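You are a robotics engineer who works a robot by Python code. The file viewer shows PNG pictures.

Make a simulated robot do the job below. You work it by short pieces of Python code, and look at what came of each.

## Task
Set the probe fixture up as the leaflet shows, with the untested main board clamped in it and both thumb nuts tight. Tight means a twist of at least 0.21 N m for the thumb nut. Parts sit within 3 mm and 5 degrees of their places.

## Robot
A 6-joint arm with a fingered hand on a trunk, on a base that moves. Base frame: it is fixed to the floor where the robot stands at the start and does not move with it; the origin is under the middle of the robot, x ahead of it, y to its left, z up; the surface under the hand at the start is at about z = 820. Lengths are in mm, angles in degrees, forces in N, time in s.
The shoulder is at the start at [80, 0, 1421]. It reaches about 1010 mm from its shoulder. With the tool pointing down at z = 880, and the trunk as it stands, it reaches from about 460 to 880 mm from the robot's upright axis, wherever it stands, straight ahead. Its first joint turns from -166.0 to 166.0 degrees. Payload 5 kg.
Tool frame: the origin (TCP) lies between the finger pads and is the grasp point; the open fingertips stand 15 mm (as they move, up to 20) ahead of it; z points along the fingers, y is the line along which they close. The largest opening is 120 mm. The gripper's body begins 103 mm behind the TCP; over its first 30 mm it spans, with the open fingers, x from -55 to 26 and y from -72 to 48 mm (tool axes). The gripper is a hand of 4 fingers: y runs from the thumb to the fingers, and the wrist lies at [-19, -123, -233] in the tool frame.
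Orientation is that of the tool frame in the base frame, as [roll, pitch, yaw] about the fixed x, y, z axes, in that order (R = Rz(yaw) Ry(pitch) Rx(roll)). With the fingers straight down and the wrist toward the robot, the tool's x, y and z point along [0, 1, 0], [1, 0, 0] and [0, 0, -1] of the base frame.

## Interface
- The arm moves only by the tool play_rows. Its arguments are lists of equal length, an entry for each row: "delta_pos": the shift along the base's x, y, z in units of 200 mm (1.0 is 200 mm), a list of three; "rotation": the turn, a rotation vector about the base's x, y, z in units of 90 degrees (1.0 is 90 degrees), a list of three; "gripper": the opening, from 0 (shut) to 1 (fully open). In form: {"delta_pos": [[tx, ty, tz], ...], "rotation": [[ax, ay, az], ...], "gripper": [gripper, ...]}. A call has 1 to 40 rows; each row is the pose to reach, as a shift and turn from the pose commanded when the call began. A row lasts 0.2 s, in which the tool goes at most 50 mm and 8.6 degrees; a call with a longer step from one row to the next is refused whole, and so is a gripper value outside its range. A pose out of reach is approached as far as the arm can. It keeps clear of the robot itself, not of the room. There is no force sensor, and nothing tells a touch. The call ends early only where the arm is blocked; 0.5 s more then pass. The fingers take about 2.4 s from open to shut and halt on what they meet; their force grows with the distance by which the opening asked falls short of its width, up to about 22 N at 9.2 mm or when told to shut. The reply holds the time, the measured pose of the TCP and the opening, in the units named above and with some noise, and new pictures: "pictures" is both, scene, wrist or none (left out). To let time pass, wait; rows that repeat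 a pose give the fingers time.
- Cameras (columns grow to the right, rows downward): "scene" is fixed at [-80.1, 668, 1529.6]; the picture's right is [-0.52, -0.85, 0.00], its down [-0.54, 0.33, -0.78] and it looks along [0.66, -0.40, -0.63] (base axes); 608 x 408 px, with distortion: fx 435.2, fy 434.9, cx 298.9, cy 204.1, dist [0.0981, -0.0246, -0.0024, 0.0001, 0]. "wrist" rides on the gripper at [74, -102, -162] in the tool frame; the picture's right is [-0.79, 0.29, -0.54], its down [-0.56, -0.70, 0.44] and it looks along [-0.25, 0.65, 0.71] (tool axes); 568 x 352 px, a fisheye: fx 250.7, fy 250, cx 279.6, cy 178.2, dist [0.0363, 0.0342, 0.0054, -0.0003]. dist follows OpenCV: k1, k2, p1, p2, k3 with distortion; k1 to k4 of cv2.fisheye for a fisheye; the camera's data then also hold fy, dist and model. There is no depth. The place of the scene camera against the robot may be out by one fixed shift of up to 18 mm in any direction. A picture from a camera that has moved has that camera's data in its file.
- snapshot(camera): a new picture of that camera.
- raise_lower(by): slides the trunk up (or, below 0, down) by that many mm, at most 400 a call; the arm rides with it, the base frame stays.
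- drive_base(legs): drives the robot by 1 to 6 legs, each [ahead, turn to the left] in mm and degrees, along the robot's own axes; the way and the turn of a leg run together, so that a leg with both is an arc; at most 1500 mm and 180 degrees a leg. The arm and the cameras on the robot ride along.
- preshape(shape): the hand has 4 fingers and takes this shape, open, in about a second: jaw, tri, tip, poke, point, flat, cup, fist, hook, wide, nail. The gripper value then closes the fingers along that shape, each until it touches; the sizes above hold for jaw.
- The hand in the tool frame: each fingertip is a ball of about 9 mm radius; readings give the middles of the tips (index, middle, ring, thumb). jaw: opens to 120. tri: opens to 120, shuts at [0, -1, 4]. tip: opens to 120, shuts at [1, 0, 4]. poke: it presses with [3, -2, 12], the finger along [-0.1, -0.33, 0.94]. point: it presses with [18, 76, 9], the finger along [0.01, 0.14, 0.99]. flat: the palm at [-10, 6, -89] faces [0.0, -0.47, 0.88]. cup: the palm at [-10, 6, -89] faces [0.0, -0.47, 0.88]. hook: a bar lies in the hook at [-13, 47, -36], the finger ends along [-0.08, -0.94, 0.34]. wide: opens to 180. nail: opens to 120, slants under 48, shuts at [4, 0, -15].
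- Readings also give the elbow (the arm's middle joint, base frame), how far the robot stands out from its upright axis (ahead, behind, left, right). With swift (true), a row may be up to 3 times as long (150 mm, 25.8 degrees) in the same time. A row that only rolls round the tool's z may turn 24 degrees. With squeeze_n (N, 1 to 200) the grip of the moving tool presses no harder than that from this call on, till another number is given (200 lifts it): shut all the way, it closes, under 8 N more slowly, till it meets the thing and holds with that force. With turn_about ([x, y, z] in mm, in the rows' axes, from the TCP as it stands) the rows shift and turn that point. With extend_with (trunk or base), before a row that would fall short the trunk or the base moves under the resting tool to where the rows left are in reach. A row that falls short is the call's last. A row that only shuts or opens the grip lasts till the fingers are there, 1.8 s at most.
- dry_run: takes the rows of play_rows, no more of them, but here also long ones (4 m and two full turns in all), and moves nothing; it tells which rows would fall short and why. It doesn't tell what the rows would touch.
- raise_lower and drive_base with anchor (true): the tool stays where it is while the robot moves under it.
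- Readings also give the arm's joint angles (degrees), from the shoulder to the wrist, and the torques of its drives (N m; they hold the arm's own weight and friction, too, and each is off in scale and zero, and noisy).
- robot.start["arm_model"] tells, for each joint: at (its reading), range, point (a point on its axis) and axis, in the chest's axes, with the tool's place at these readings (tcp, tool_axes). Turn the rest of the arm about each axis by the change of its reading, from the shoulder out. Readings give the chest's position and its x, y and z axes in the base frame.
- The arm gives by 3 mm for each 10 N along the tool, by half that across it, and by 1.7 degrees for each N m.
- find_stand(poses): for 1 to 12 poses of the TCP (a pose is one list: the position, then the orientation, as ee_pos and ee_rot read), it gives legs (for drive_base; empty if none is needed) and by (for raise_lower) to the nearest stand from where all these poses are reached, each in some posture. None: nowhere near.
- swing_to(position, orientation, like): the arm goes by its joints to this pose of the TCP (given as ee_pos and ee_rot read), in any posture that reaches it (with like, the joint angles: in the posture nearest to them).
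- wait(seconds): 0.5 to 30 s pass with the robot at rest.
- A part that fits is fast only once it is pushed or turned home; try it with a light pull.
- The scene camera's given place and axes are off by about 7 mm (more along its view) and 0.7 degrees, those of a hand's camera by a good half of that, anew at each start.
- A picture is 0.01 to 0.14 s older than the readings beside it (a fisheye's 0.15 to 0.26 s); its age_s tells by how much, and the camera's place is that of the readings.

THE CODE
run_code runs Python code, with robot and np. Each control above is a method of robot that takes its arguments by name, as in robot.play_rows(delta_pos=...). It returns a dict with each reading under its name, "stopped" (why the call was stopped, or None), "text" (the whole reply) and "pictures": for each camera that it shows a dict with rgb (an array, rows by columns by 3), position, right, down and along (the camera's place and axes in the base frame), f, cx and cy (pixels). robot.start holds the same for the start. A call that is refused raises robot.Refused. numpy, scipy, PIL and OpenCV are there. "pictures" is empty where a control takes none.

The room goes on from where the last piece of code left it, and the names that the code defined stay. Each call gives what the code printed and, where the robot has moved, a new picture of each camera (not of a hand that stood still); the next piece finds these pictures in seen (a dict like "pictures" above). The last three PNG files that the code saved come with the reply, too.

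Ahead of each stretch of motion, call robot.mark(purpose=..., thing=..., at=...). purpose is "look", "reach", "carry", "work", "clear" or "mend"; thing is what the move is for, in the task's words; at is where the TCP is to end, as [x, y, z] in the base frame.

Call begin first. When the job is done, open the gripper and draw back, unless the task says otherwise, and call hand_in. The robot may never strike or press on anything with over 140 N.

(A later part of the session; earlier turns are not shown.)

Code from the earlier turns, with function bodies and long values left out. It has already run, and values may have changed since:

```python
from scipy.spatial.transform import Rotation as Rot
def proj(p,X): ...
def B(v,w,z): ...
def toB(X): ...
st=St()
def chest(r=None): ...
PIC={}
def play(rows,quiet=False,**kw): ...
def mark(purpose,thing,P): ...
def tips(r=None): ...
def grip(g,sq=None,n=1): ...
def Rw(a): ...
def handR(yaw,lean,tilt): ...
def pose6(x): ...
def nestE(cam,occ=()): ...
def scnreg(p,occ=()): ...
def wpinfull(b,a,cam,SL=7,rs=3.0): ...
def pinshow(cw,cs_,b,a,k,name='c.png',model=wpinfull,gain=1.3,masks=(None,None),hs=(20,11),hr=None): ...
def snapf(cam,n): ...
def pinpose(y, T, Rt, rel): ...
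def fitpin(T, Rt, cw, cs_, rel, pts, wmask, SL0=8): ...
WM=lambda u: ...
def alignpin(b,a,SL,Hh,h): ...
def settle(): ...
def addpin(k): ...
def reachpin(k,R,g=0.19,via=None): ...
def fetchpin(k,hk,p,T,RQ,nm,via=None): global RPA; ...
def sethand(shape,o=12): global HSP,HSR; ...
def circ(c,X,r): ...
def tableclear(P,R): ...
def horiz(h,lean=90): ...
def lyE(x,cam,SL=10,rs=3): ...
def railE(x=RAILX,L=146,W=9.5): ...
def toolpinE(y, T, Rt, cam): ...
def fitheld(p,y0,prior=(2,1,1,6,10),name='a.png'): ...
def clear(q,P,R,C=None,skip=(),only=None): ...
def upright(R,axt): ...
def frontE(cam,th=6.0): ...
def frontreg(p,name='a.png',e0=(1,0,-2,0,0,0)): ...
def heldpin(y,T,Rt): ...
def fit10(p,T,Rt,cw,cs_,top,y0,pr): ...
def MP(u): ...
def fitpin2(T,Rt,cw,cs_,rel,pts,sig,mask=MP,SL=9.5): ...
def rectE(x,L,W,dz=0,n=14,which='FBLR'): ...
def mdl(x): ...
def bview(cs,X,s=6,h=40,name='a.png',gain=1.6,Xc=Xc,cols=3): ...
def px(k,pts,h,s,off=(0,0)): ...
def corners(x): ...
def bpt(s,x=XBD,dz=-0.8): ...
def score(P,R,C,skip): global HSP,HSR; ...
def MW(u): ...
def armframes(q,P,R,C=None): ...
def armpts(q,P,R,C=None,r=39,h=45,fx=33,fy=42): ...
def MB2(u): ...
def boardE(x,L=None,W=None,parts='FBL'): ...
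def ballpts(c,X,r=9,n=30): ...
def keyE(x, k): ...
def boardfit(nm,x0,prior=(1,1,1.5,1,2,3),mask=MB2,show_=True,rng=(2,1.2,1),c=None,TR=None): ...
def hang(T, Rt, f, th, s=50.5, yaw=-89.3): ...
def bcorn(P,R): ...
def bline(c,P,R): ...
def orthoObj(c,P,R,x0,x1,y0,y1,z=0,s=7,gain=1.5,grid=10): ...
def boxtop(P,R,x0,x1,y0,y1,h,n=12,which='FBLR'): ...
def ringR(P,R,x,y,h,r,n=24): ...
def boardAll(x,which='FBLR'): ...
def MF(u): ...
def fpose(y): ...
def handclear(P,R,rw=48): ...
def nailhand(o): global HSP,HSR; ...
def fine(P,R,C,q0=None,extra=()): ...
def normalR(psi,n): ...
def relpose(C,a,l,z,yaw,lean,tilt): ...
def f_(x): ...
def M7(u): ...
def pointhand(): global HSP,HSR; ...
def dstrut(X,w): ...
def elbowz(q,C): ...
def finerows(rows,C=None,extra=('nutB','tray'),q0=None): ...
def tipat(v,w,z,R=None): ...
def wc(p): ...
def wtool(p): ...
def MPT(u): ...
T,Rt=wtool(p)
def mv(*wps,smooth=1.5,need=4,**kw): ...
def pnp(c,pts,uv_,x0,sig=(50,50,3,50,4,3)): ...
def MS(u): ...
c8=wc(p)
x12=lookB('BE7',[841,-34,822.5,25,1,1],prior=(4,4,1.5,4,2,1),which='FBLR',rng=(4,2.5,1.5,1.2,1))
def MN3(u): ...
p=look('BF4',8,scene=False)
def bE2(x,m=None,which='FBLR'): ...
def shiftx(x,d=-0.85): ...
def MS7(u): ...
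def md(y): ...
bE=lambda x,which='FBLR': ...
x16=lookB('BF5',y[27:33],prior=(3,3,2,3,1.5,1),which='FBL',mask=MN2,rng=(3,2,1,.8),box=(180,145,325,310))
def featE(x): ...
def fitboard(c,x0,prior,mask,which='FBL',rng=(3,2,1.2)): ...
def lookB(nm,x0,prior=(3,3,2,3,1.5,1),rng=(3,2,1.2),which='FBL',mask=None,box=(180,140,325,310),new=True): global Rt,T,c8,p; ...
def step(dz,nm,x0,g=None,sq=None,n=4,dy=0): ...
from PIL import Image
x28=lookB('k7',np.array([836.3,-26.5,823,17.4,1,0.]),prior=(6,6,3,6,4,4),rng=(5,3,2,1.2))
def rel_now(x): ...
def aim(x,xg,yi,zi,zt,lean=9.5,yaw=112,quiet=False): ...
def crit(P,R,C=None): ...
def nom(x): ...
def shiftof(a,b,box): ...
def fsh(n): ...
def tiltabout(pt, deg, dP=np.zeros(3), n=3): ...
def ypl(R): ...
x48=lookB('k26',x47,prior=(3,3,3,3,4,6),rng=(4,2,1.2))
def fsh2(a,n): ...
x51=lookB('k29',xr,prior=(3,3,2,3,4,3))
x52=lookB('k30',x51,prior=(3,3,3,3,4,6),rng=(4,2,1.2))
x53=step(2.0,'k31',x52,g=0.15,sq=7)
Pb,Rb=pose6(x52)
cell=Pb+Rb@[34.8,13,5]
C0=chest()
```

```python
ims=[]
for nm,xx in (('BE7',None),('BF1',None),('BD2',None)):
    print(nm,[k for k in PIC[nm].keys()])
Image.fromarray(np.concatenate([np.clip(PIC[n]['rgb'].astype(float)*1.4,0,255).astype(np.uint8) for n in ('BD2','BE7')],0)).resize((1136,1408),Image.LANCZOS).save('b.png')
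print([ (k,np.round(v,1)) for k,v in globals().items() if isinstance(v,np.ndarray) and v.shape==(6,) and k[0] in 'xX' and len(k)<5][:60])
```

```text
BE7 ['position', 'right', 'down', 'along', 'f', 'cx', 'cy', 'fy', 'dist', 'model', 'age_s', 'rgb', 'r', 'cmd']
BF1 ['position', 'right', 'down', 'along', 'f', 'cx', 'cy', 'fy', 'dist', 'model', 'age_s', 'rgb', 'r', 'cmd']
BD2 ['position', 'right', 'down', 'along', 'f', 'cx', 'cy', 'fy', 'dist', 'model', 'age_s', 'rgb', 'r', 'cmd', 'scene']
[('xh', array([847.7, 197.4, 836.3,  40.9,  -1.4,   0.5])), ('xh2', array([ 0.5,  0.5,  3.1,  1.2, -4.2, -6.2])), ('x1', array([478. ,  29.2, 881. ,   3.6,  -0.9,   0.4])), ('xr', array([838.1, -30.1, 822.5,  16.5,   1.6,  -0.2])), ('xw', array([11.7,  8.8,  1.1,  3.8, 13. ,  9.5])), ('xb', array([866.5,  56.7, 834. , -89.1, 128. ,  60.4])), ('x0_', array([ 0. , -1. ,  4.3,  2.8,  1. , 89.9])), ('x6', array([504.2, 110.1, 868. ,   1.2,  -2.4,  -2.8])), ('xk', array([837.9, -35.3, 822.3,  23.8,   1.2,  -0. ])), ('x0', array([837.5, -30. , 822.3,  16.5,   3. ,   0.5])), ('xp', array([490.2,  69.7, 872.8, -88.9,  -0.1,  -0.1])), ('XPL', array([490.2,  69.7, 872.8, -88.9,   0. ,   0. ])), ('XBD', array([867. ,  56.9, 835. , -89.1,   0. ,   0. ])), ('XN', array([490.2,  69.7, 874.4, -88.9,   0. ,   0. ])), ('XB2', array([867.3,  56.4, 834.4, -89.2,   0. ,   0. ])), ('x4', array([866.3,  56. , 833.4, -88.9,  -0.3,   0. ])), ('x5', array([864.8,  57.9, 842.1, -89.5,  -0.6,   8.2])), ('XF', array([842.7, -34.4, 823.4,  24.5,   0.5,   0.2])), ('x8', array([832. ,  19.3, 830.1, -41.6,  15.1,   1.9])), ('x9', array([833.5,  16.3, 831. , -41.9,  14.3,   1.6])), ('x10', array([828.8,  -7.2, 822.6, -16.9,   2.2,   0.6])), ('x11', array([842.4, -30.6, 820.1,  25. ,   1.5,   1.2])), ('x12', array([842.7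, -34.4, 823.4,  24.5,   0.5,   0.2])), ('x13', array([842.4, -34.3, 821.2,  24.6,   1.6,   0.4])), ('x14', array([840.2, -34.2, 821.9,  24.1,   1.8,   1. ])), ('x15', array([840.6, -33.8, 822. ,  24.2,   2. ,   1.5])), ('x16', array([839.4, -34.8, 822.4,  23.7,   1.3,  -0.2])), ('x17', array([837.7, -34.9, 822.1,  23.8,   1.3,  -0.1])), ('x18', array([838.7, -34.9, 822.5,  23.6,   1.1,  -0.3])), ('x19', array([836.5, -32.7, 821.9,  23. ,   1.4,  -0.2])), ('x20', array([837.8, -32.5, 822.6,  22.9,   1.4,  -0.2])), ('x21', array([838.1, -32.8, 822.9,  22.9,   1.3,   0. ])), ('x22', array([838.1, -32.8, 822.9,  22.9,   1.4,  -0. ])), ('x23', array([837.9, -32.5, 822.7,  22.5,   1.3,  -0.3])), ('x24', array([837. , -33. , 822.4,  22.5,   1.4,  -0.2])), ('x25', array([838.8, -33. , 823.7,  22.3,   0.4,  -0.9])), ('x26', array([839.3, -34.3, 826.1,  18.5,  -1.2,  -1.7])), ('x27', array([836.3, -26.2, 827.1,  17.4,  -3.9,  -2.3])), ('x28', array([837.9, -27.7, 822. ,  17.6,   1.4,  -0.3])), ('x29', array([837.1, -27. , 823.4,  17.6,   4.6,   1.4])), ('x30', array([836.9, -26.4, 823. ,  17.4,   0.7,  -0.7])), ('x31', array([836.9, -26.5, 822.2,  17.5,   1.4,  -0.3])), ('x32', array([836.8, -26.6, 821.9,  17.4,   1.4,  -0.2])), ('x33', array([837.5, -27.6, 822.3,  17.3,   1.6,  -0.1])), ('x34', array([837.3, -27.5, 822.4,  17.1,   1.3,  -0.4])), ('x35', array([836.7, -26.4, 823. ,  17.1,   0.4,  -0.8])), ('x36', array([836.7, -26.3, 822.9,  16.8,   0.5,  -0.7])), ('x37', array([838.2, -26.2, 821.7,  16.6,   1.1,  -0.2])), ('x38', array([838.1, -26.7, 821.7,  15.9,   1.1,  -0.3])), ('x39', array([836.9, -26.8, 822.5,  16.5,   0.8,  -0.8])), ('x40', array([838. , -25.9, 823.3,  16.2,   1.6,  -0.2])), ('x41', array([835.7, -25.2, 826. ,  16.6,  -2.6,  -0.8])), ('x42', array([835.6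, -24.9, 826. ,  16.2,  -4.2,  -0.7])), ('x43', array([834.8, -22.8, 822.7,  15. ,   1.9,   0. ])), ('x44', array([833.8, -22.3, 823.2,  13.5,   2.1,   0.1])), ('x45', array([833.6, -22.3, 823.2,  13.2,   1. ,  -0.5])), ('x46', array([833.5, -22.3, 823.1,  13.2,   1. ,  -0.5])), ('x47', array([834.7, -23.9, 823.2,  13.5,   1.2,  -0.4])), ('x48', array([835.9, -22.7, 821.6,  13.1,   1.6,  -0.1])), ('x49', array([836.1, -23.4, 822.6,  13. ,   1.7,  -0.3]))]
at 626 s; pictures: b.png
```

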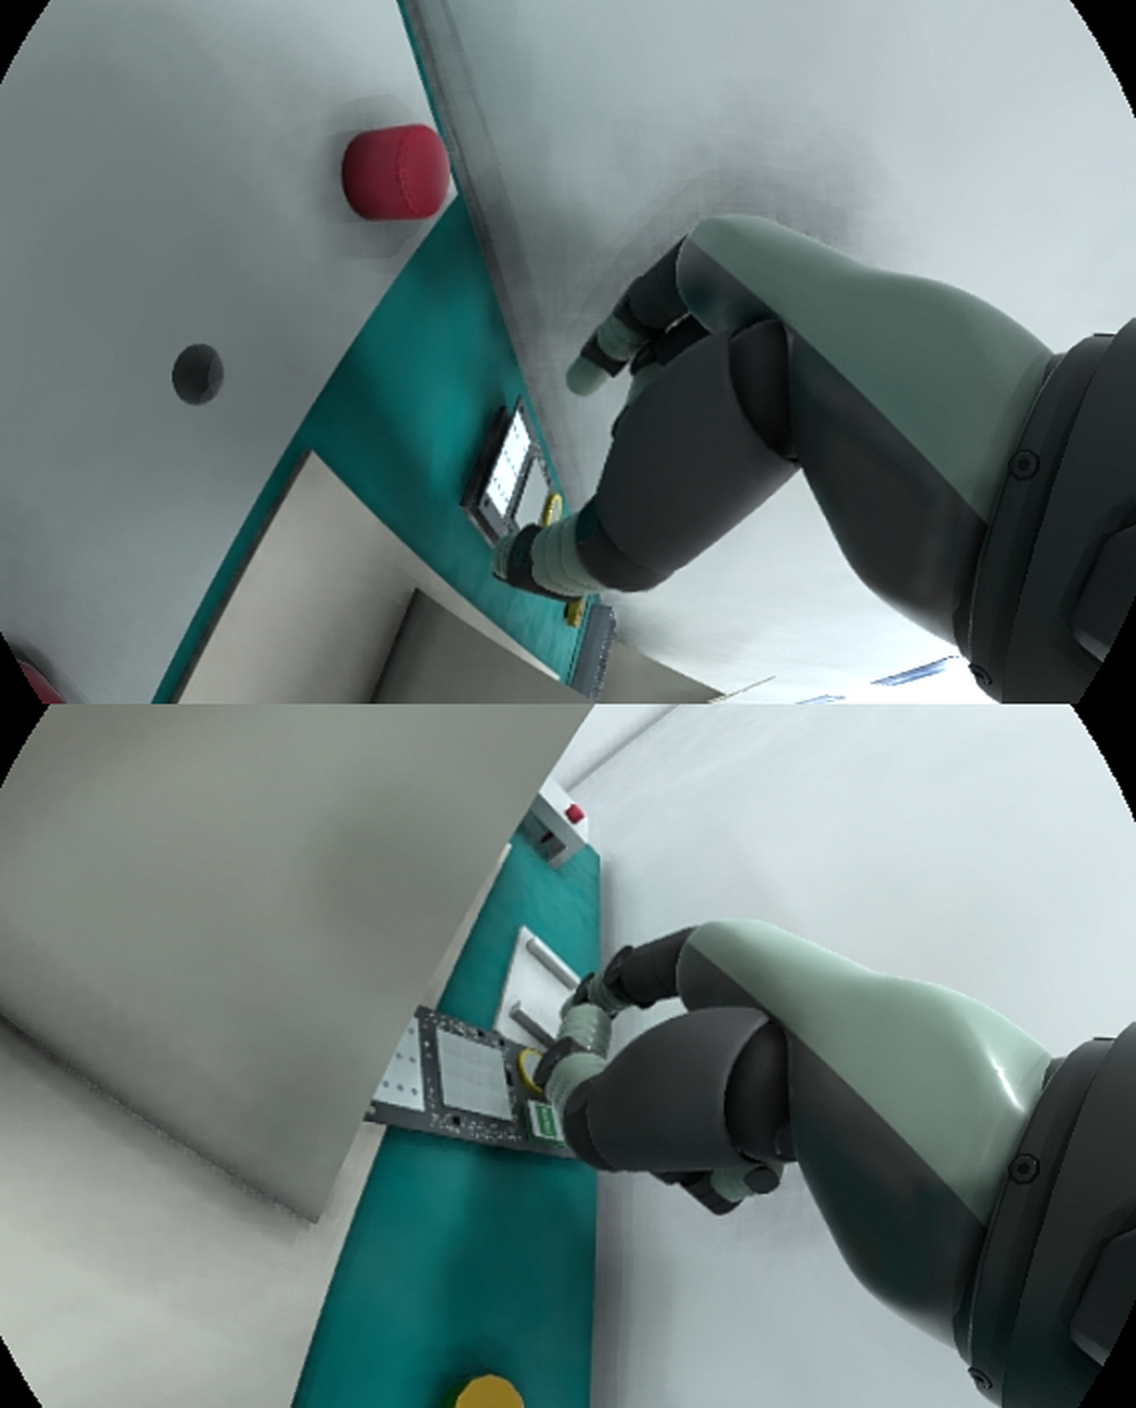

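```python
ims=[]
for nm,xx in (('BE7',x12),('BF1',x16),('k7',x28),('k26',x48)):
    c=wc(PIC[nm])
    try: xx=fitboard(c,xx,(4,4,3,4,2,2),MN3 if nm!='BE7' else MPT,'FBL',(4,2,1.2))
    except Exception as e: print(e)
    P_,R_=pose6(xx); ims.append(orthoObj(c,P_,R_,-35,70,-35,35,z=0,s=6,gain=1.7))
Image.fromarray(np.concatenate([np.concatenate(ims[:2],1),np.concatenate(ims[2:],1)],0)).save('b.png')
```

```text
fit [841.52, -35.61, 824.54, 24.62, 0.61, 0.36] n [149] mad px 0.17
fit [841.48, -35.53, 822.44, 24.32, 1.35, -0.18] n [212] mad px 0.08
fit [837.93, -27.71, 822.01, 17.58, 1.41, -0.32] n [195] mad px 0.08
fit [835.89, -22.67, 821.56, 13.09, 1.58, -0.14] n [186] mad px 0.07
at 626 s; pictures: b.png
```

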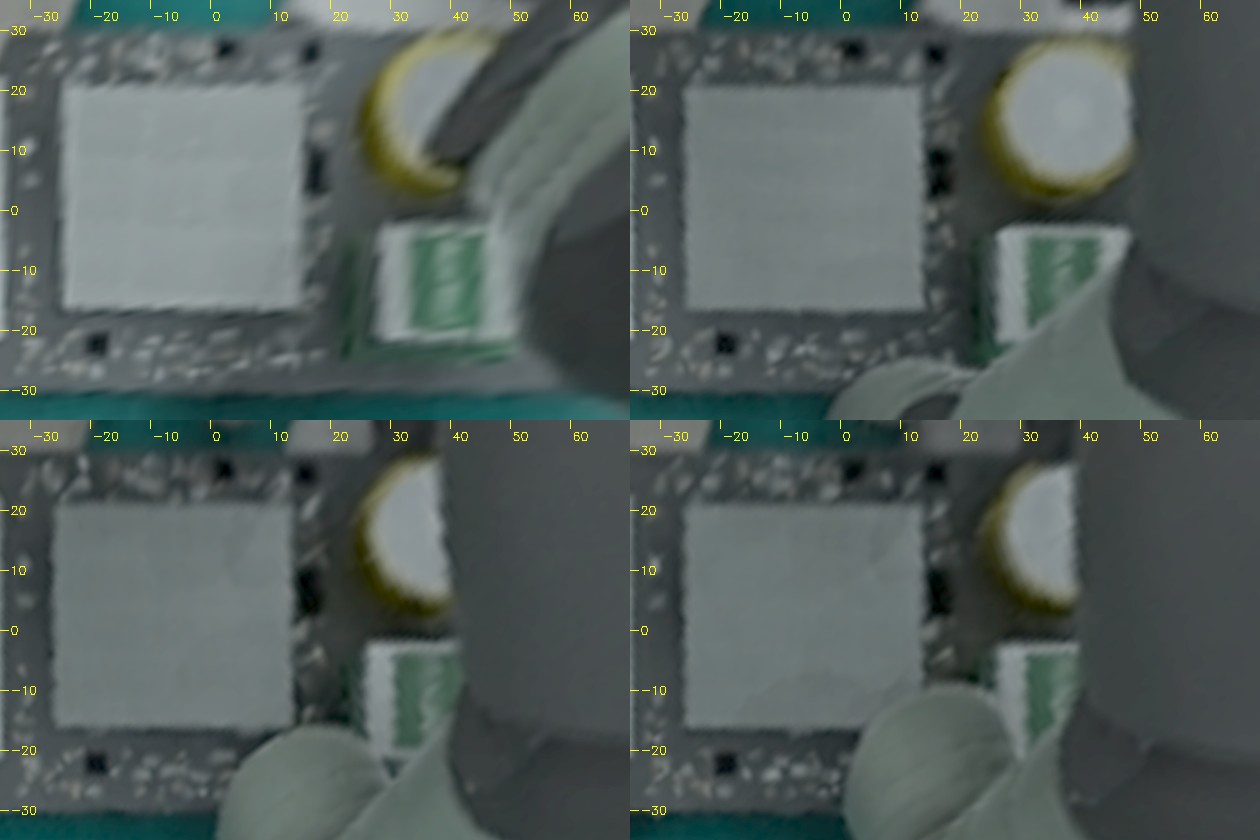

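```python
P0=st.P.copy(); d=pose6(x53)[1][:,1].copy(); d[2]=0; d/=np.linalg.norm(d)
mark('mend','main board',P0-12*d)
mv(dict(P=P0+[0,0,-1.6],n=1),dict(P=P0+np.array([0,0,-1.6])-12*d,R=handR(105.5,9.5,-3.3),v=4),smooth=1.0)
P1=st.P.copy(); R1=st.R.copy()
play([(P1+[0,0,0.8],R1,36/120),(P1+[0,0,3],R1,47/120),(P1+np.array([0,0,3.5])+4*d,R1,47/120)]); settle(); tips()
x0=x53.copy(); x0[:2]+=toB(P1-P0)[:2]; x0[3:]=[16.5,1.6,-0.2]
x54=lookB('k32',x0,prior=(4,4,3,4,4,4),rng=(4,3,2,1.2)); print(x54)
```

```text
fine: worst (17.3, 'leaf', -243, 995) row 0 of 5 lowest elbow 980 q end [-27.  61.   0.  47.  31. -80. -63.]
t 627.6 bench [845.4 -39.  820.5] err [-2.8  0.5  0.9] [ 0.4  0.  -0.2] w 27.3 q [-26.7, 59.8, 0.0, 48.6, 31.2, -80.4, -62.2] stopped None
t 629.5 bench [845.  -35.6 824.2] err [-2.   0.2  1.1] [ 0.2  0.1 -0.2] w 47.2 q [-27.0, 60.5, 0.0, 47.9, 31.0, -80.2, -62.1] stopped None
tips [  3.3  31.5 -15.1] [  2.2 -33.8 -17. ] mid [  2.8  -1.1 -16.1] gap 47.3 width 46.9
fit [841.37, -40.93, 823.06, 17.2, -1.51, 0.67] n [115] mad px 0.16
index [830.8  -8.3 838.2] in board [-0.6 33.9 16.1] thumb in board [ -1.3 -31.3  12.3] tool-cmd [-2.3 -0.4 -1.2]
[841.4 -40.9 823.1  17.2  -1.5   0.7]
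at 630 s; pictures: scene, wrist, a.png
```

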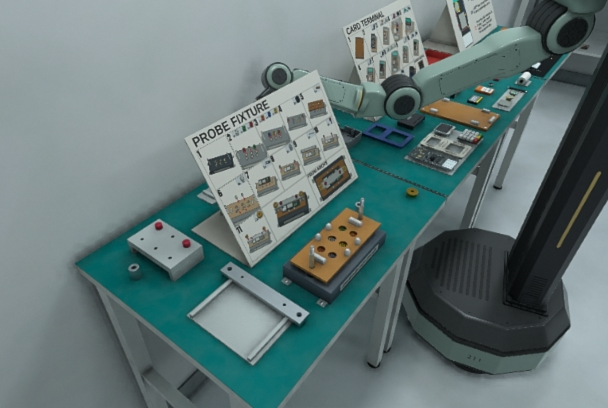

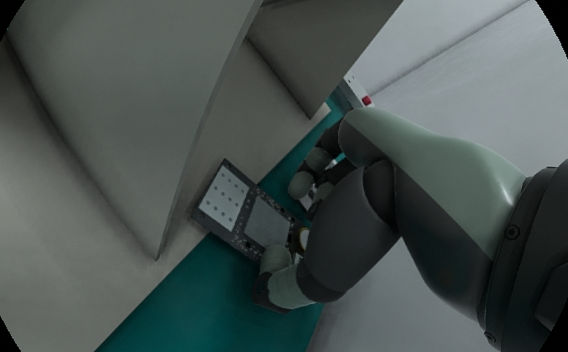

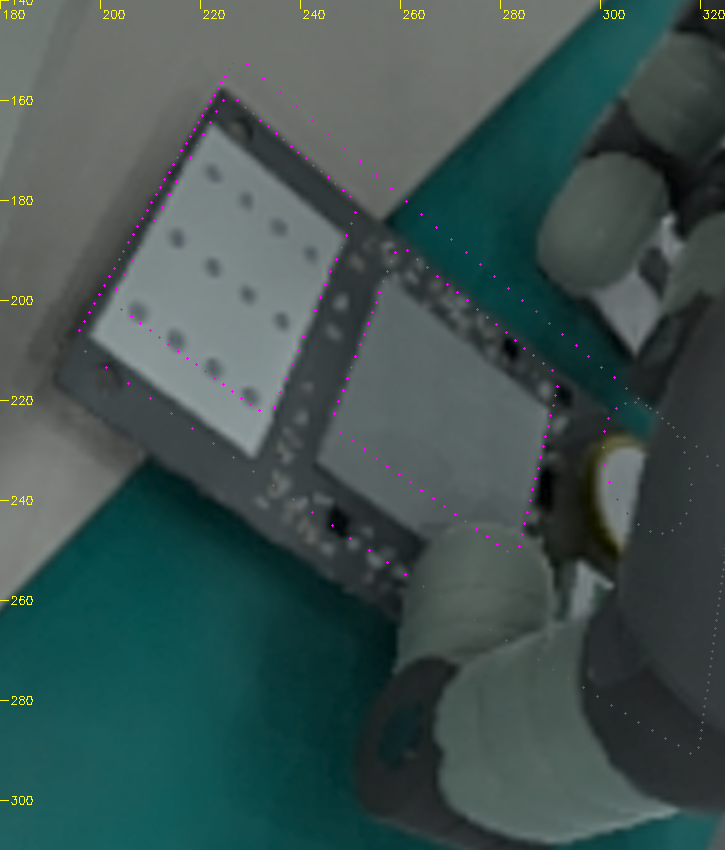

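```python
x0=np.array([843,-46.5,823.5,17.2,-1.5,0.])
x54=lookB('k32',x0,prior=(5,5,3,5,5,4),rng=(4,3,2,1.2),new=False); print(x54)
x54=lookB('k32',x54,prior=(5,5,3,5,5,4),rng=(2,1.2),new=False); print(x54)
print(toB(bcorn(*pose6(x54))).round(1))
```

```text
fit [843.53, -47.86, 823.39, 16.65, -2.95, 0.39] n [167] mad px 0.14
index [830.8  -8.3 838.2] in board [-1.  40.8 16.9] thumb in board [ -1.1 -24.4  11.5] tool-cmd [-2.3 -0.4 -1.2]
[843.5 -47.9 823.4  16.7  -2.9   0.4]
fit [843.52, -47.84, 823.36, 16.69, -2.94, 0.44] n [168] mad px 0.14
index [830.8  -8.3 838.2] in board [-1.  40.7 17. ] thumb in board [ -1.1 -24.4  11.6] tool-cmd [-2.3 -0.4 -1.2]
[843.5 -47.8 823.4  16.7  -2.9   0.4]
[[773.  -37.7 822.3]
 [790.2 -95.1 825.4]
 [914.1 -58.  824.4]
 [896.9  -0.6 821.3]
 [773.  -37.7 822.3]]
at 630 s; pictures: a.png
```

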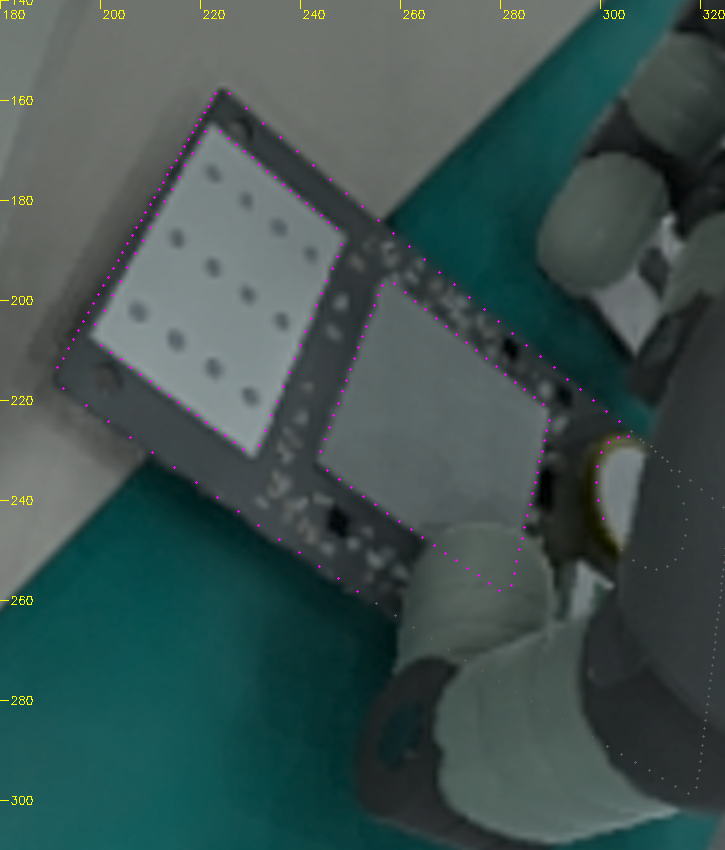

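```python
FI=np.array([3.0,32.3,-14.8]); FT=np.array([2.2,-33.3,-16.3]); nom(x54)
xr=np.array([843.5,-47.8,821.85,16.7,0.0,0.44])
Pa,Ra=aim(xr,-1.0,41.5,9.1,10.7,9.5,106.2); print(crit(Pa,Ra))
mv(dict(P=Pa,R=Ra,n=4),smooth=1.0); settle(); tips(); print(st.r['joint torques'])
x55=lookB('k33',xr,prior=(4,4,3,4,4,4),rng=(4,3,2,1.2)); print(x55); nom(x55); fsh2('k32','k33')
print(toB(bcorn(*pose6(x55))).round(1))
```

```text
nominal index [-0.6 41.5 16.8] thumb [ -0.9 -23.8  11. ]
aim [847.3 -37.5 818. ] [0.3]
((12.9, 'leaf', -243), array([-22.,  34., 134.]), array([ 744., -221., 1011.]), array([ 863., -160., 1052.]), array([-28.,  63.,   0.,  43.,  28., -80., -63.]), 995)
fine: worst (12.9, 'leaf', -243, 995) row 4 of 5 lowest elbow 985 q end [-28.  63.   0.  43.  28. -80. -63.]
t 631.4 bench [844.8 -37.5 818.5] err [-2.4 -0.   0.5] [ 0.3 -0.  -0.1] w 47.0 q [-27.9, 62.0, 0.0, 45.0, 27.8, -80.6, -62.0] stopped None
tips [  3.3  31.5 -15.1] [  2.5 -35.4 -16.1] mid [  2.9  -1.9 -15.6] gap 48.9 width 47.0
[1.42, 34.33, 0.85, 9.27, 0.88, 0.91, -0.08]
fit [844.92, -48.67, 820.99, 16.89, -0.18, 1.83] n [184] mad px 0.08
index [832.4  -9.3 830.7] in board [-0.8 41.2  9.8] thumb in board [ -1.4 -25.7  10.8] tool-cmd [-0.6 -0.6 -1.6]
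[844.9 -48.7 821.   16.9  -0.2   1.8]
nominal index [-0.5 42.   9.6] thumb [ -1.1 -23.6  11. ]
k33 index [-0.   0.1] thumb [-0.2 -1.3]
[[774.4 -38.7 823. ]
 [791.8 -96.1 823.1]
 [915.5 -58.6 819. ]
 [898.   -1.2 818.8]
 [774.4 -38.7 823. ]]
at 632 s; pictures: scene, wrist, a.png
```

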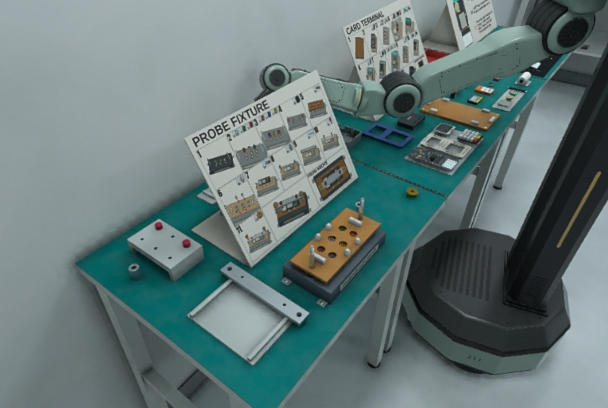

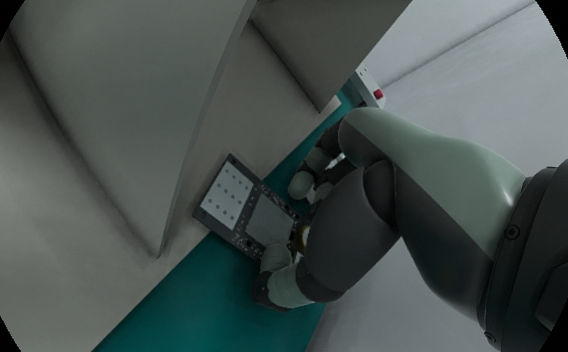

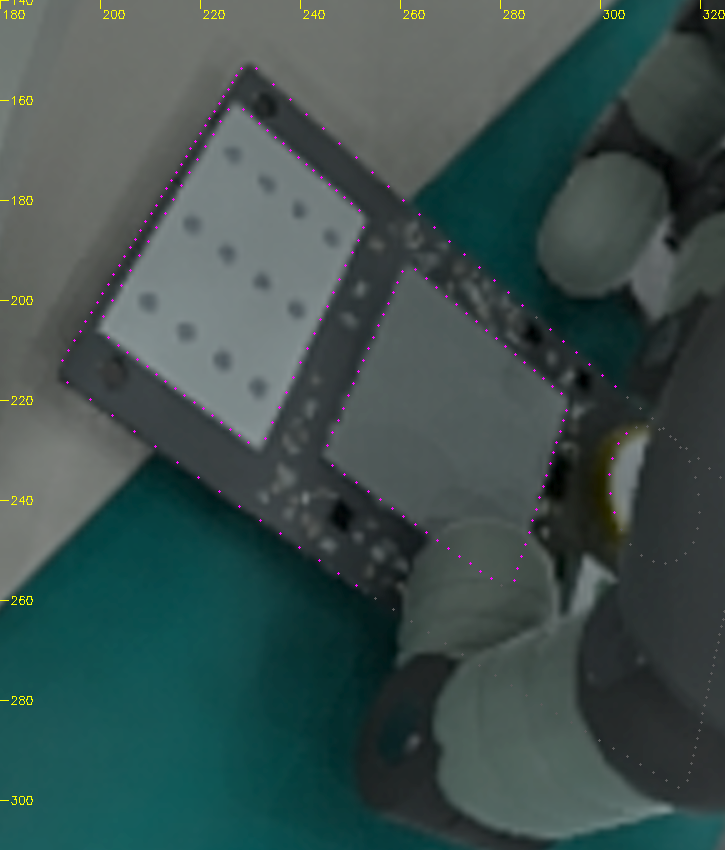

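```python
rows=tiltabout(np.array([2,-26,-6.]),1.15); finerows(rows); play(rows); settle(); print(st.r['joint torques'])
x56=lookB('k34',x55,prior=(3,3,2,3,4,3)); print(x56); nom(x56); fsh2('k33','k34')
Pb,Rb=pose6(x56); zi=(Rb.T@(T+Rt@FI-Pb))[2]
if 7.9<zi<8.9:
    grip(0.26,sq=6); settle(); tips(); print(st.r['joint torques'])
    x0=x56.copy(); x0[:2]+=toB(4*Rb[:,1])[:2]
    x57=lookB('k35',x0,prior=(4,4,3,4,5,6),rng=(4,3,2,1.2)); print(x57)
```

```text
fine: worst (9.5, 'leaf', -242, 999) row 2 of 3 lowest elbow 996 q end [-28.  63.   0.  42.  27. -80. -62.]
t 632.7 bench [845.6 -37.3 820.1] err [-1.7  0.3  2.6] [ 0.2 -0.   0. ] w 47.0 q [-28.2, 62.6, 0.0, 44.2, 26.6, -81.0, -61.8] stopped None
[1.1, 34.98, 0.7, 9.02, 0.89, 0.93, -0.07]
fit [842.74, -49.86, 821.68, 16.86, -0.81, 1.86] n [179] mad px 0.08
index [830.2 -10.4 830.4] in board [-0.9 41.3  9.3] thumb in board [ -1.4 -25.6  10.9] tool-cmd [-2.9 -1.9 -0.8]
[842.7 -49.9 821.7  16.9  -0.8   1.9]
nominal index [-0.5 42.   9. ] thumb [ -1.1 -23.5  11.2]
k34 index [ 0.2 -0. ] thumb [-0.  0.]
at 633 s; pictures: scene, wrist, a.png
```

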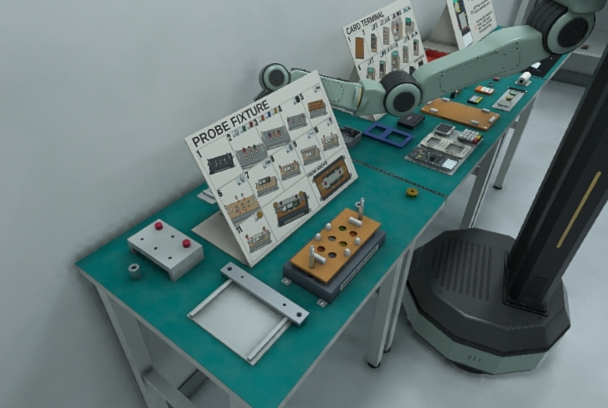

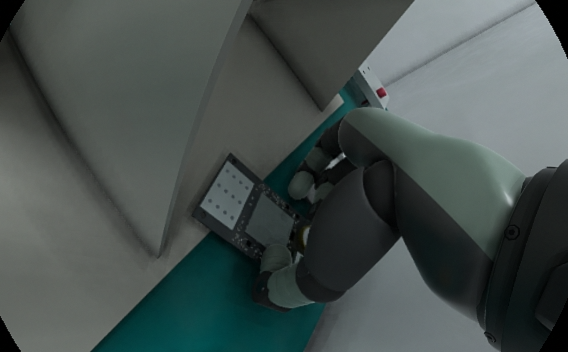

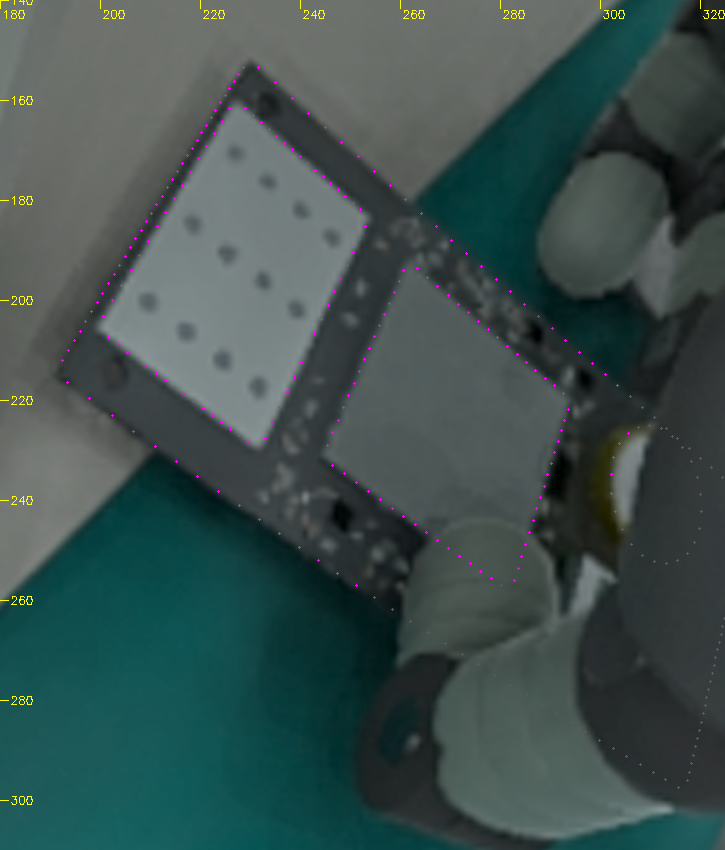

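```python
P0=st.P.copy()
play([(P0+[0,0,-0.4],st.R.copy(),st.g),(P0+[0,0,-0.8],st.R.copy(),st.g)]); settle(); print(st.r['joint torques'])
x56=lookB('k34b',x56,prior=(3,3,2,3,4,3)); print(x56); nom(x56); fsh2('k33','k34b')
Pb,Rb=pose6(x56); zi=(Rb.T@(T+Rt@FI-Pb))[2]
if 7.7<zi<8.9:
    grip(0.26,sq=6); settle(); tips(); print(st.r['joint torques'])
    x0=x56.copy(); x0[:2]+=toB(4*Rb[:,1])[:2]
    x57=lookB('k35',x0,prior=(4,4,3,4,5,6),rng=(4,3,2,1.2)); print(x57)
```

```text
t 633.9 bench [844.8 -37.  818.4] err [-2.6  0.6  1.7] [ 0.2 -0.   0. ] w 47.0 q [-28.3, 62.7, 0.0, 43.9, 26.6, -80.8, -61.9] stopped None
[1.23, 34.36, 0.7, 9.42, 0.86, 0.89, -0.04]
fit [844.13, -48.08, 820.49, 16.99, 0.1, 1.88] n [180] mad px 0.07
index [831.6  -8.7 829. ] in board [-0.8 41.4  8.5] thumb in board [ -1.5 -25.5  11.1] tool-cmd [-1.5 -0.1 -1.3]
[844.1 -48.1 820.5  17.    0.1   1.9]
nominal index [-0.4 42.2  8.2] thumb [ -1.2 -23.4  11.4]
k34b index [0.2 0.1] thumb [0.  0.1]
t 635.5 bench [844.9 -37.  818.9] err [-2.5  0.6  2.2] [ 0.2 -0.1  0. ] w 38.8 q [-28.3, 62.7, 0.0, 44.0, 26.6, -80.8, -61.9] stopped None
tips [  3.3  29.4 -15. ] [  2.6 -31.2 -15.7] mid [  3.   -0.9 -15.3] gap 42.6 width 38.8
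[1.04, 33.57, 0.67, 9.23, 0.9, 0.9, -0.12]
fit [842.99, -45.32, 820.44, 15.75, 0.5, 1.93] n [181] mad px 0.08
index [832.1 -10.8 829.3] in board [-1.4 36.2  8.5] thumb in board [ -0.7 -24.3  11.2] tool-cmd [-1.6 -0.3 -1. ]
[843.  -45.3 820.4  15.7   0.5   1.9]
at 636 s; pictures: scene, wrist, a.png
```

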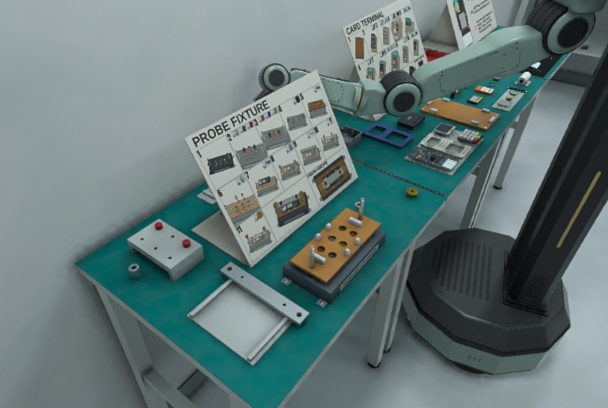

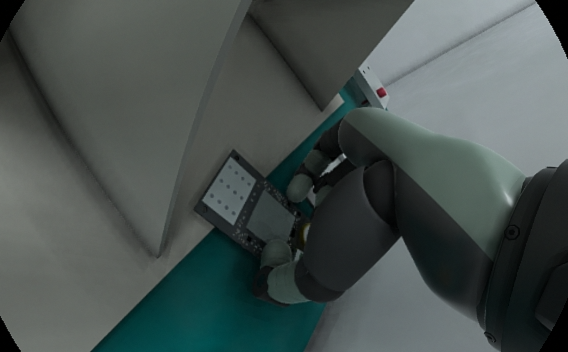

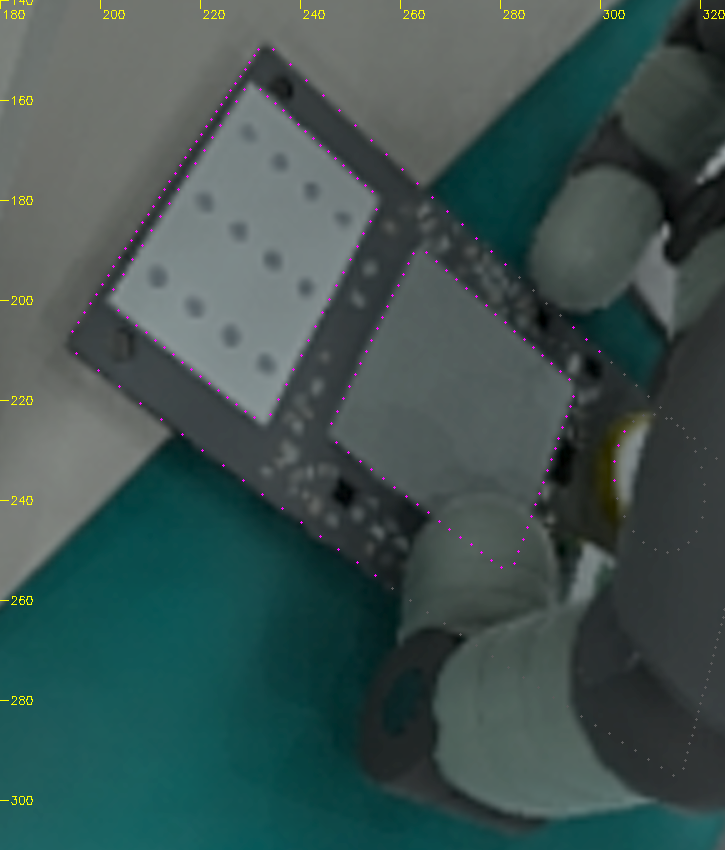

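```python
x58=step(2.0,'k36',x57,g=0.22,sq=6); print(x58); print(toB(bcorn(*pose6(x58))).round(1))
```

```text
t 636.9 bench [844.5 -38.1 819.5] err [-2.9 -0.6  0.8] [ 0.2 -0.   0. ] w 38.7 q [-28.3, 62.8, 0.0, 43.9, 26.6, -80.9, -61.8] stopped None
tips [  3.9  28.2 -13.7] [  2.4 -31.1 -16.4] mid [  3.1  -1.5 -15. ] gap 41.4 width 38.9
[1.45, 34.14, 0.67, 9.06, 0.7, 0.89, -0.11]
fit [843.42, -43.99, 821.89, 16.66, -1.26, 1.81] n [169] mad px 0.08
index [832.6 -11.1 829.8] in board [-1.2 34.4  8.7] thumb in board [ -1.1 -24.9  11.5] tool-cmd [-1.1  0.8 -1.2]
[843.4 -44.  821.9  16.7  -1.3   1.8]
[[772.9 -33.7 823.3]
 [790.1 -91.2 824.6]
 [913.9 -54.2 820.5]
 [896.8   3.2 819.2]
 [772.9 -33.7 823.3]]
at 637 s; pictures: scene, wrist, a.png
```

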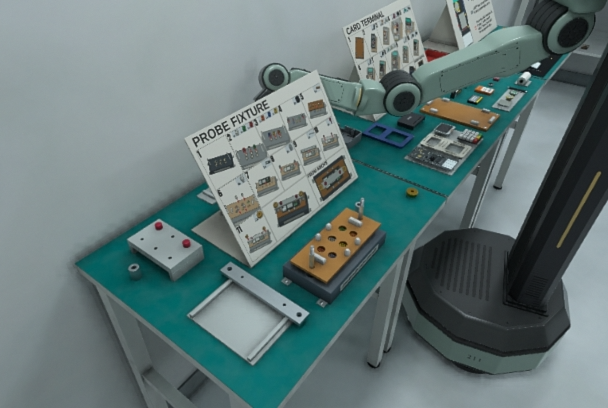

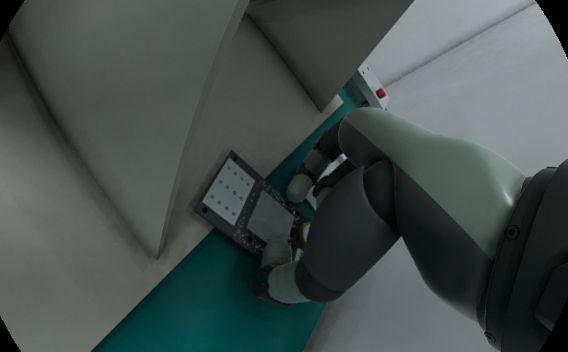

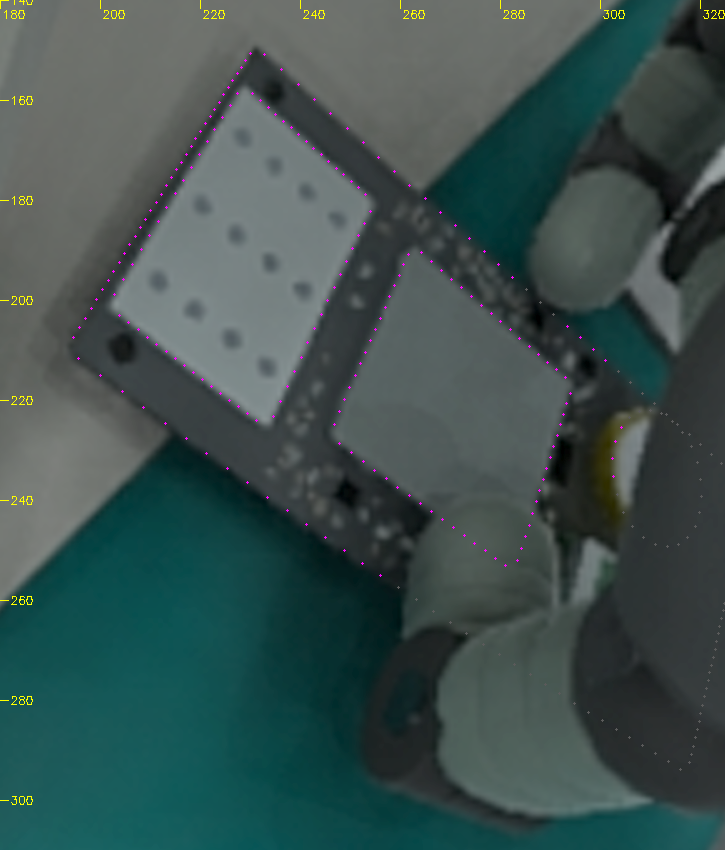

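```python
P0=st.P.copy(); d=pose6(x58)[1][:,1].copy(); d[2]=0; d/=np.linalg.norm(d)
mv(dict(P=P0+[0,0,-1.8],n=2),dict(P=P0+np.array([0,0,-1.8])-5*d,n=3),smooth=0.6); settle(); tips(); print(st.r['joint torques'])
x0=x57.copy(); x0[:2]+=toB(-4*d)[:2]
x59=lookB('k37',x0,prior=(4,4,3,4,5,6),rng=(4,3,2,1.2)); print(x59); fsh2('k35','k37'); print(toB(bcorn(*pose6(x59))).round(1))
```

```text
fine: worst (9.4, 'leaf', -242, 999) row 0 of 6 lowest elbow 995 q end [-28.  63.   0.  44.  27. -81. -62.]
t 638.9 bench [845.3 -42.1 820.2] err [-3.5  0.2  3.3] [ 0.5 -0.2 -0. ] w 38.9 q [-28.0, 61.9, 0.0, 45.7, 26.9, -81.7, -61.7] stopped None
tips [  3.1  27.9 -14.1] [  2.4 -31.1 -16.4] mid [  2.8  -1.6 -15.2] gap 41.0 width 38.9
[1.74, 32.18, 0.52, 7.46, 0.25, 0.38, -0.09]
fit [842.93, -50.12, 822.09, 17.33, -0.73, 1.96] n [170] mad px 0.08
index [832.7 -17.5 830.5] in board [-0.3 34.1  8.8] thumb in board [ -1.5 -24.9  11.4] tool-cmd [-3.2 -0.6  0.7]
[842.9 -50.1 822.1  17.3  -0.7   2. ]
k37 index [ 0.1 -0.1] thumb [0.6 0.3]
[[772.3 -40.7 823.9]
 [790.2 -98.  824.7]
 [913.6 -59.5 820.3]
 [895.7  -2.3 819.5]
 [772.3 -40.7 823.9]]
at 639 s; pictures: scene, wrist, a.png
```

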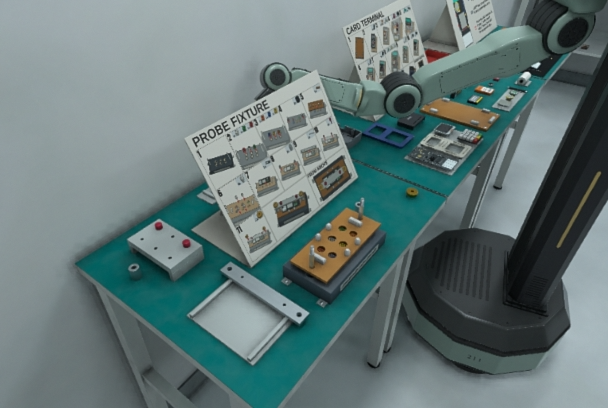

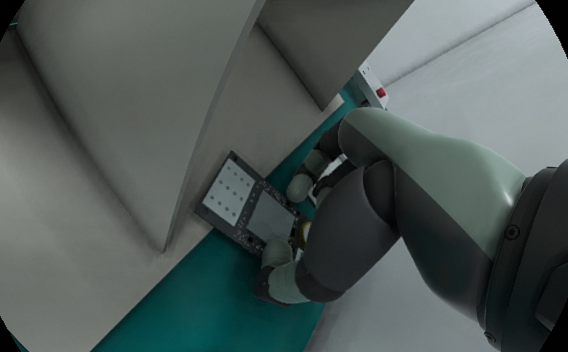

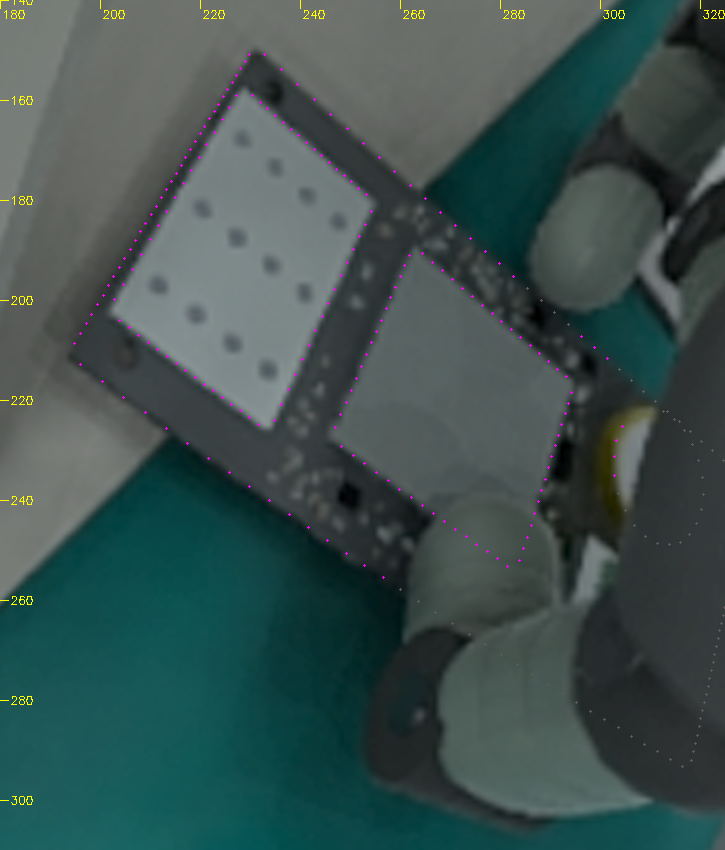

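```python
nailhand(45)
C0=chest(); q0=np.array(st.r['joint angles'])
for v_ in (820,835):
  for w_ in (-50,-65,-80):
    out=[]
    for yw in (85,90,95,100):
      for dz in (-60,0):
        R=handR(yw,-1.5,0); P=B(v_,w_,831)-R@[3,-1,-15.3]+B(2,0,1)-B(0,0,0)
        C=C0.copy(); C[2,3]+=dz
        a=fine(P,R,C,q0=q0,extra=('nutB','tray')); out.append('%4d%s(%2d)'%(a[0],a[1][0],a[3][3]))
    print(v_,w_,' '.join(out))
```

```text
820 -50    1l(57)    1l(55)    9l(54)    9l(51)   17l(50)   17l(47)   18w(44)   18w(41)
820 -65    1l(61)    1l(59)    9l(58)    9l(56)   17l(54)   17l(52)   19w(50)   18w(47)
820 -80    1l(65)    1l(63)    9l(62)    9l(60)   17l(58)   17l(56)   19w(54)   19w(52)
835 -50    7s(53)    7s(51)   17s(49)   17s(46)   14w(44)   13w(41)    3w(38)    3w(34)
835 -65   14l(57)   14l(55)   22l(54)   22l(51)   14w(49)   14w(47)    4w(44)    3w(41)
835 -80   14l(61)   14l(59)   16n(58)   16n(55)   14w(54)   14w(51)    4w(49)    4w(46)
at 639 s; pictures: none, as the robot has not moved
```

```python
FI=np.array([4.0,23.2,-14.5]); FT=np.array([3.0,-25.3,-15.9]); nailhand(35)
xr=x59.copy(); xr[2]=821.8; xr[4]=0.1; xr[5]=1.9
Pa,Ra=aim(xr,-1.0,23.4,11.2,11.4,9.5,106.6)
xt=np.array([824,-60,822.1,4,0.3,1.4]); Pb_,Rb_=aim(xt,-1.0,23.4,11.0,11.2,-1.4,94)
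print(toB(st.P),ypl(st.R))
mark('mend','main board',Pb_)
P0=st.P.copy()
rows=[(P0+[0,0,0.8],st.R.copy(),st.g),((P0+Pa)/2+[0,0,0.6],Ra,0.18),(Pa,Ra,0.18),(Pa,Ra,0.18),(Pa,Ra,0.18)]
finerows(rows); play(rows,squeeze_n=5)
# interpolate about the fingertips' middle
M=(FI+FT)/2+[0,0,9]; rows=[]; n=10
for i in range(1,n+1):
    t=(1-np.cos(np.pi*i/n))/2; R=Rot.from_rotvec(Rot.from_matrix(Rb_@Ra.T).as_rotvec()*t).as_matrix()@Ra
    rows.append(((Pa+Ra@M)*(1-t)+(Pb_+Rb_@M)*t-R@M,R,0.18))
m,_=finerows(rows); assert m>4
play(rows); settle(); tips(); print(st.r['joint torques'])
x60=lookB('k38',xt,prior=(5,5,3,5,5,4),rng=(5,3,2,1.2)); print(x60); print(toB(bcorn(*pose6(x60))).round(1))
```

```text
aim [851.1 -47.4 818.1] [-1.3]
aim [829.5 -58.6 817.3] [-1.2]
[848.8 -42.4 816.9] [106.2   9.5   1.5]
fine: worst (12.7, 'leaf', -243, 995) row 0 of 5 lowest elbow 984 q end [-26.  61.   0.  46.  30. -81. -64.]
t 640.8 bench [849.8 -46.  820.4] err [-1.3  1.3  2.3] [ 0.2 -0.1  0. ] w 28.4 q [-26.7, 60.8, 0.0, 47.3, 29.8, -81.8, -63.2] stopped None
fine: worst (20.2, 'wall', -413, 983) row 0 of 10 lowest elbow 967 q end [-26.  59.   0.  51.  29. -85. -46.]
t 643.3 bench [828.3 -59.2 818. ] err [-1.2 -0.6  0.7] [-0.   0.1  0. ] w 18.5 q [-26.5, 58.3, 0.0, 52.3, 29.3, -85.4, -45.4] stopped None
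tips [  4.4  15.4 -16.1] [  3.2 -19.5 -16.7] mid [  3.8  -2.  -16.4] gap 16.9 width 17.7
[0.92, 32.35, 0.47, 8.26, 0.82, 0.7, -0.12]
fit [823.46, -55.22, 821.72, 10.36, 0.64, 2.36] n [97] mad px 0.15
index [820.9 -44.3 833.5] in board [-1.  11.3 11.6] thumb in board [ -3.6 -23.5  11.7] tool-cmd [-3.6 -0.5 -0.3]
[823.5 -55.2 821.7  10.4   0.6   2.4]
[[754.5 -37.4 824.7]
 [765.3 -96.4 824.1]
 [892.4 -73.1 818.7]
 [881.6 -14.1 819.4]
 [754.5 -37.4 824.7]]
at 644 s; pictures: scene, wrist, a.png
```

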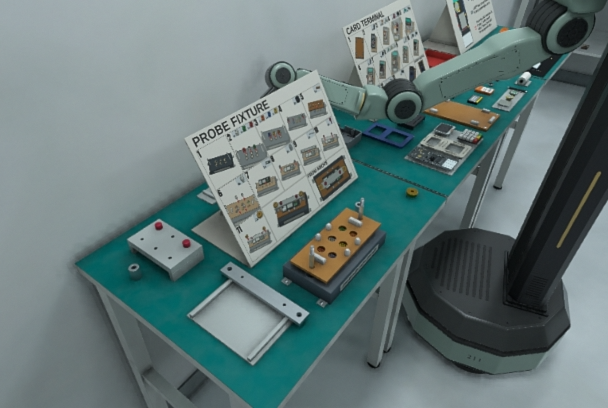

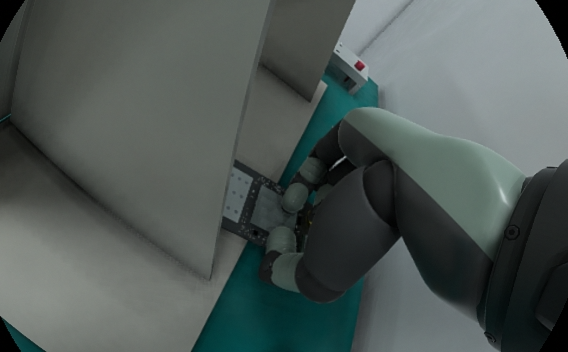

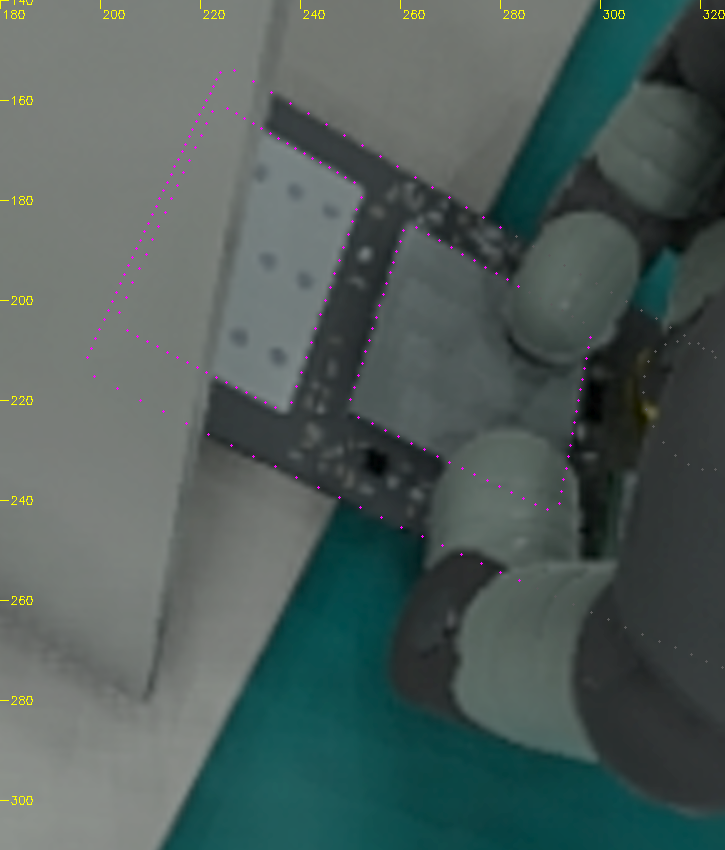

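```python
def MS(u):
    e=proj(c8,np.array([B(798,-127,822)+(B(733.6,-127,1026)-B(798,-127,822))*t for t in np.linspace(0,0.6,13)])); e=e[np.argsort(e[:,1])]
    ok=MN3(u)&((u[:,0]>np.interp(u[:,1],e[:,1],e[:,0])+5))
    f=np.array(p['r']['fingertips']); ui=proj(c8,np.array([T+Rt@f[0],T+Rt@(f[0]+[0,10,-7]),T+Rt@f[3],T+Rt@(f[3]+[0,-12,-8])]))
    for c_,r_ in zip(ui,(15,15,18,20)): ok&=np.linalg.norm(u-c_,axis=1)>r_
    return ok
x60=lookB('k38',np.array([823.5,-55.2,821.7,10.4,1.0,1.6]),prior=(5,5,3,5,3,1.0),rng=(3,2,1.2),mask=MS,new=False); print(x60); print(toB(bcorn(*pose6(x60))).round(1))
print(proj(c8,np.array([B(798,-127,822)])))
```

```text
fit [823.56, -54.82, 821.41, 10.4, 1.02, 1.97] n [78] mad px 0.08
index [820.9 -44.3 833.5] in board [-1.1 11.  11.9] thumb in board [ -3.8 -23.8  12.2] tool-cmd [-3.6 -0.5 -0.3]
[823.6 -54.8 821.4  10.4   1.    2. ]
[[754.6 -37.  824.2]
 [765.4 -96.  823.1]
 [892.5 -72.6 818.6]
 [881.7 -13.6 819.7]
 [754.6 -37.  824.2]]
[[213.8 278.7]]
at 644 s; pictures: a.png
```

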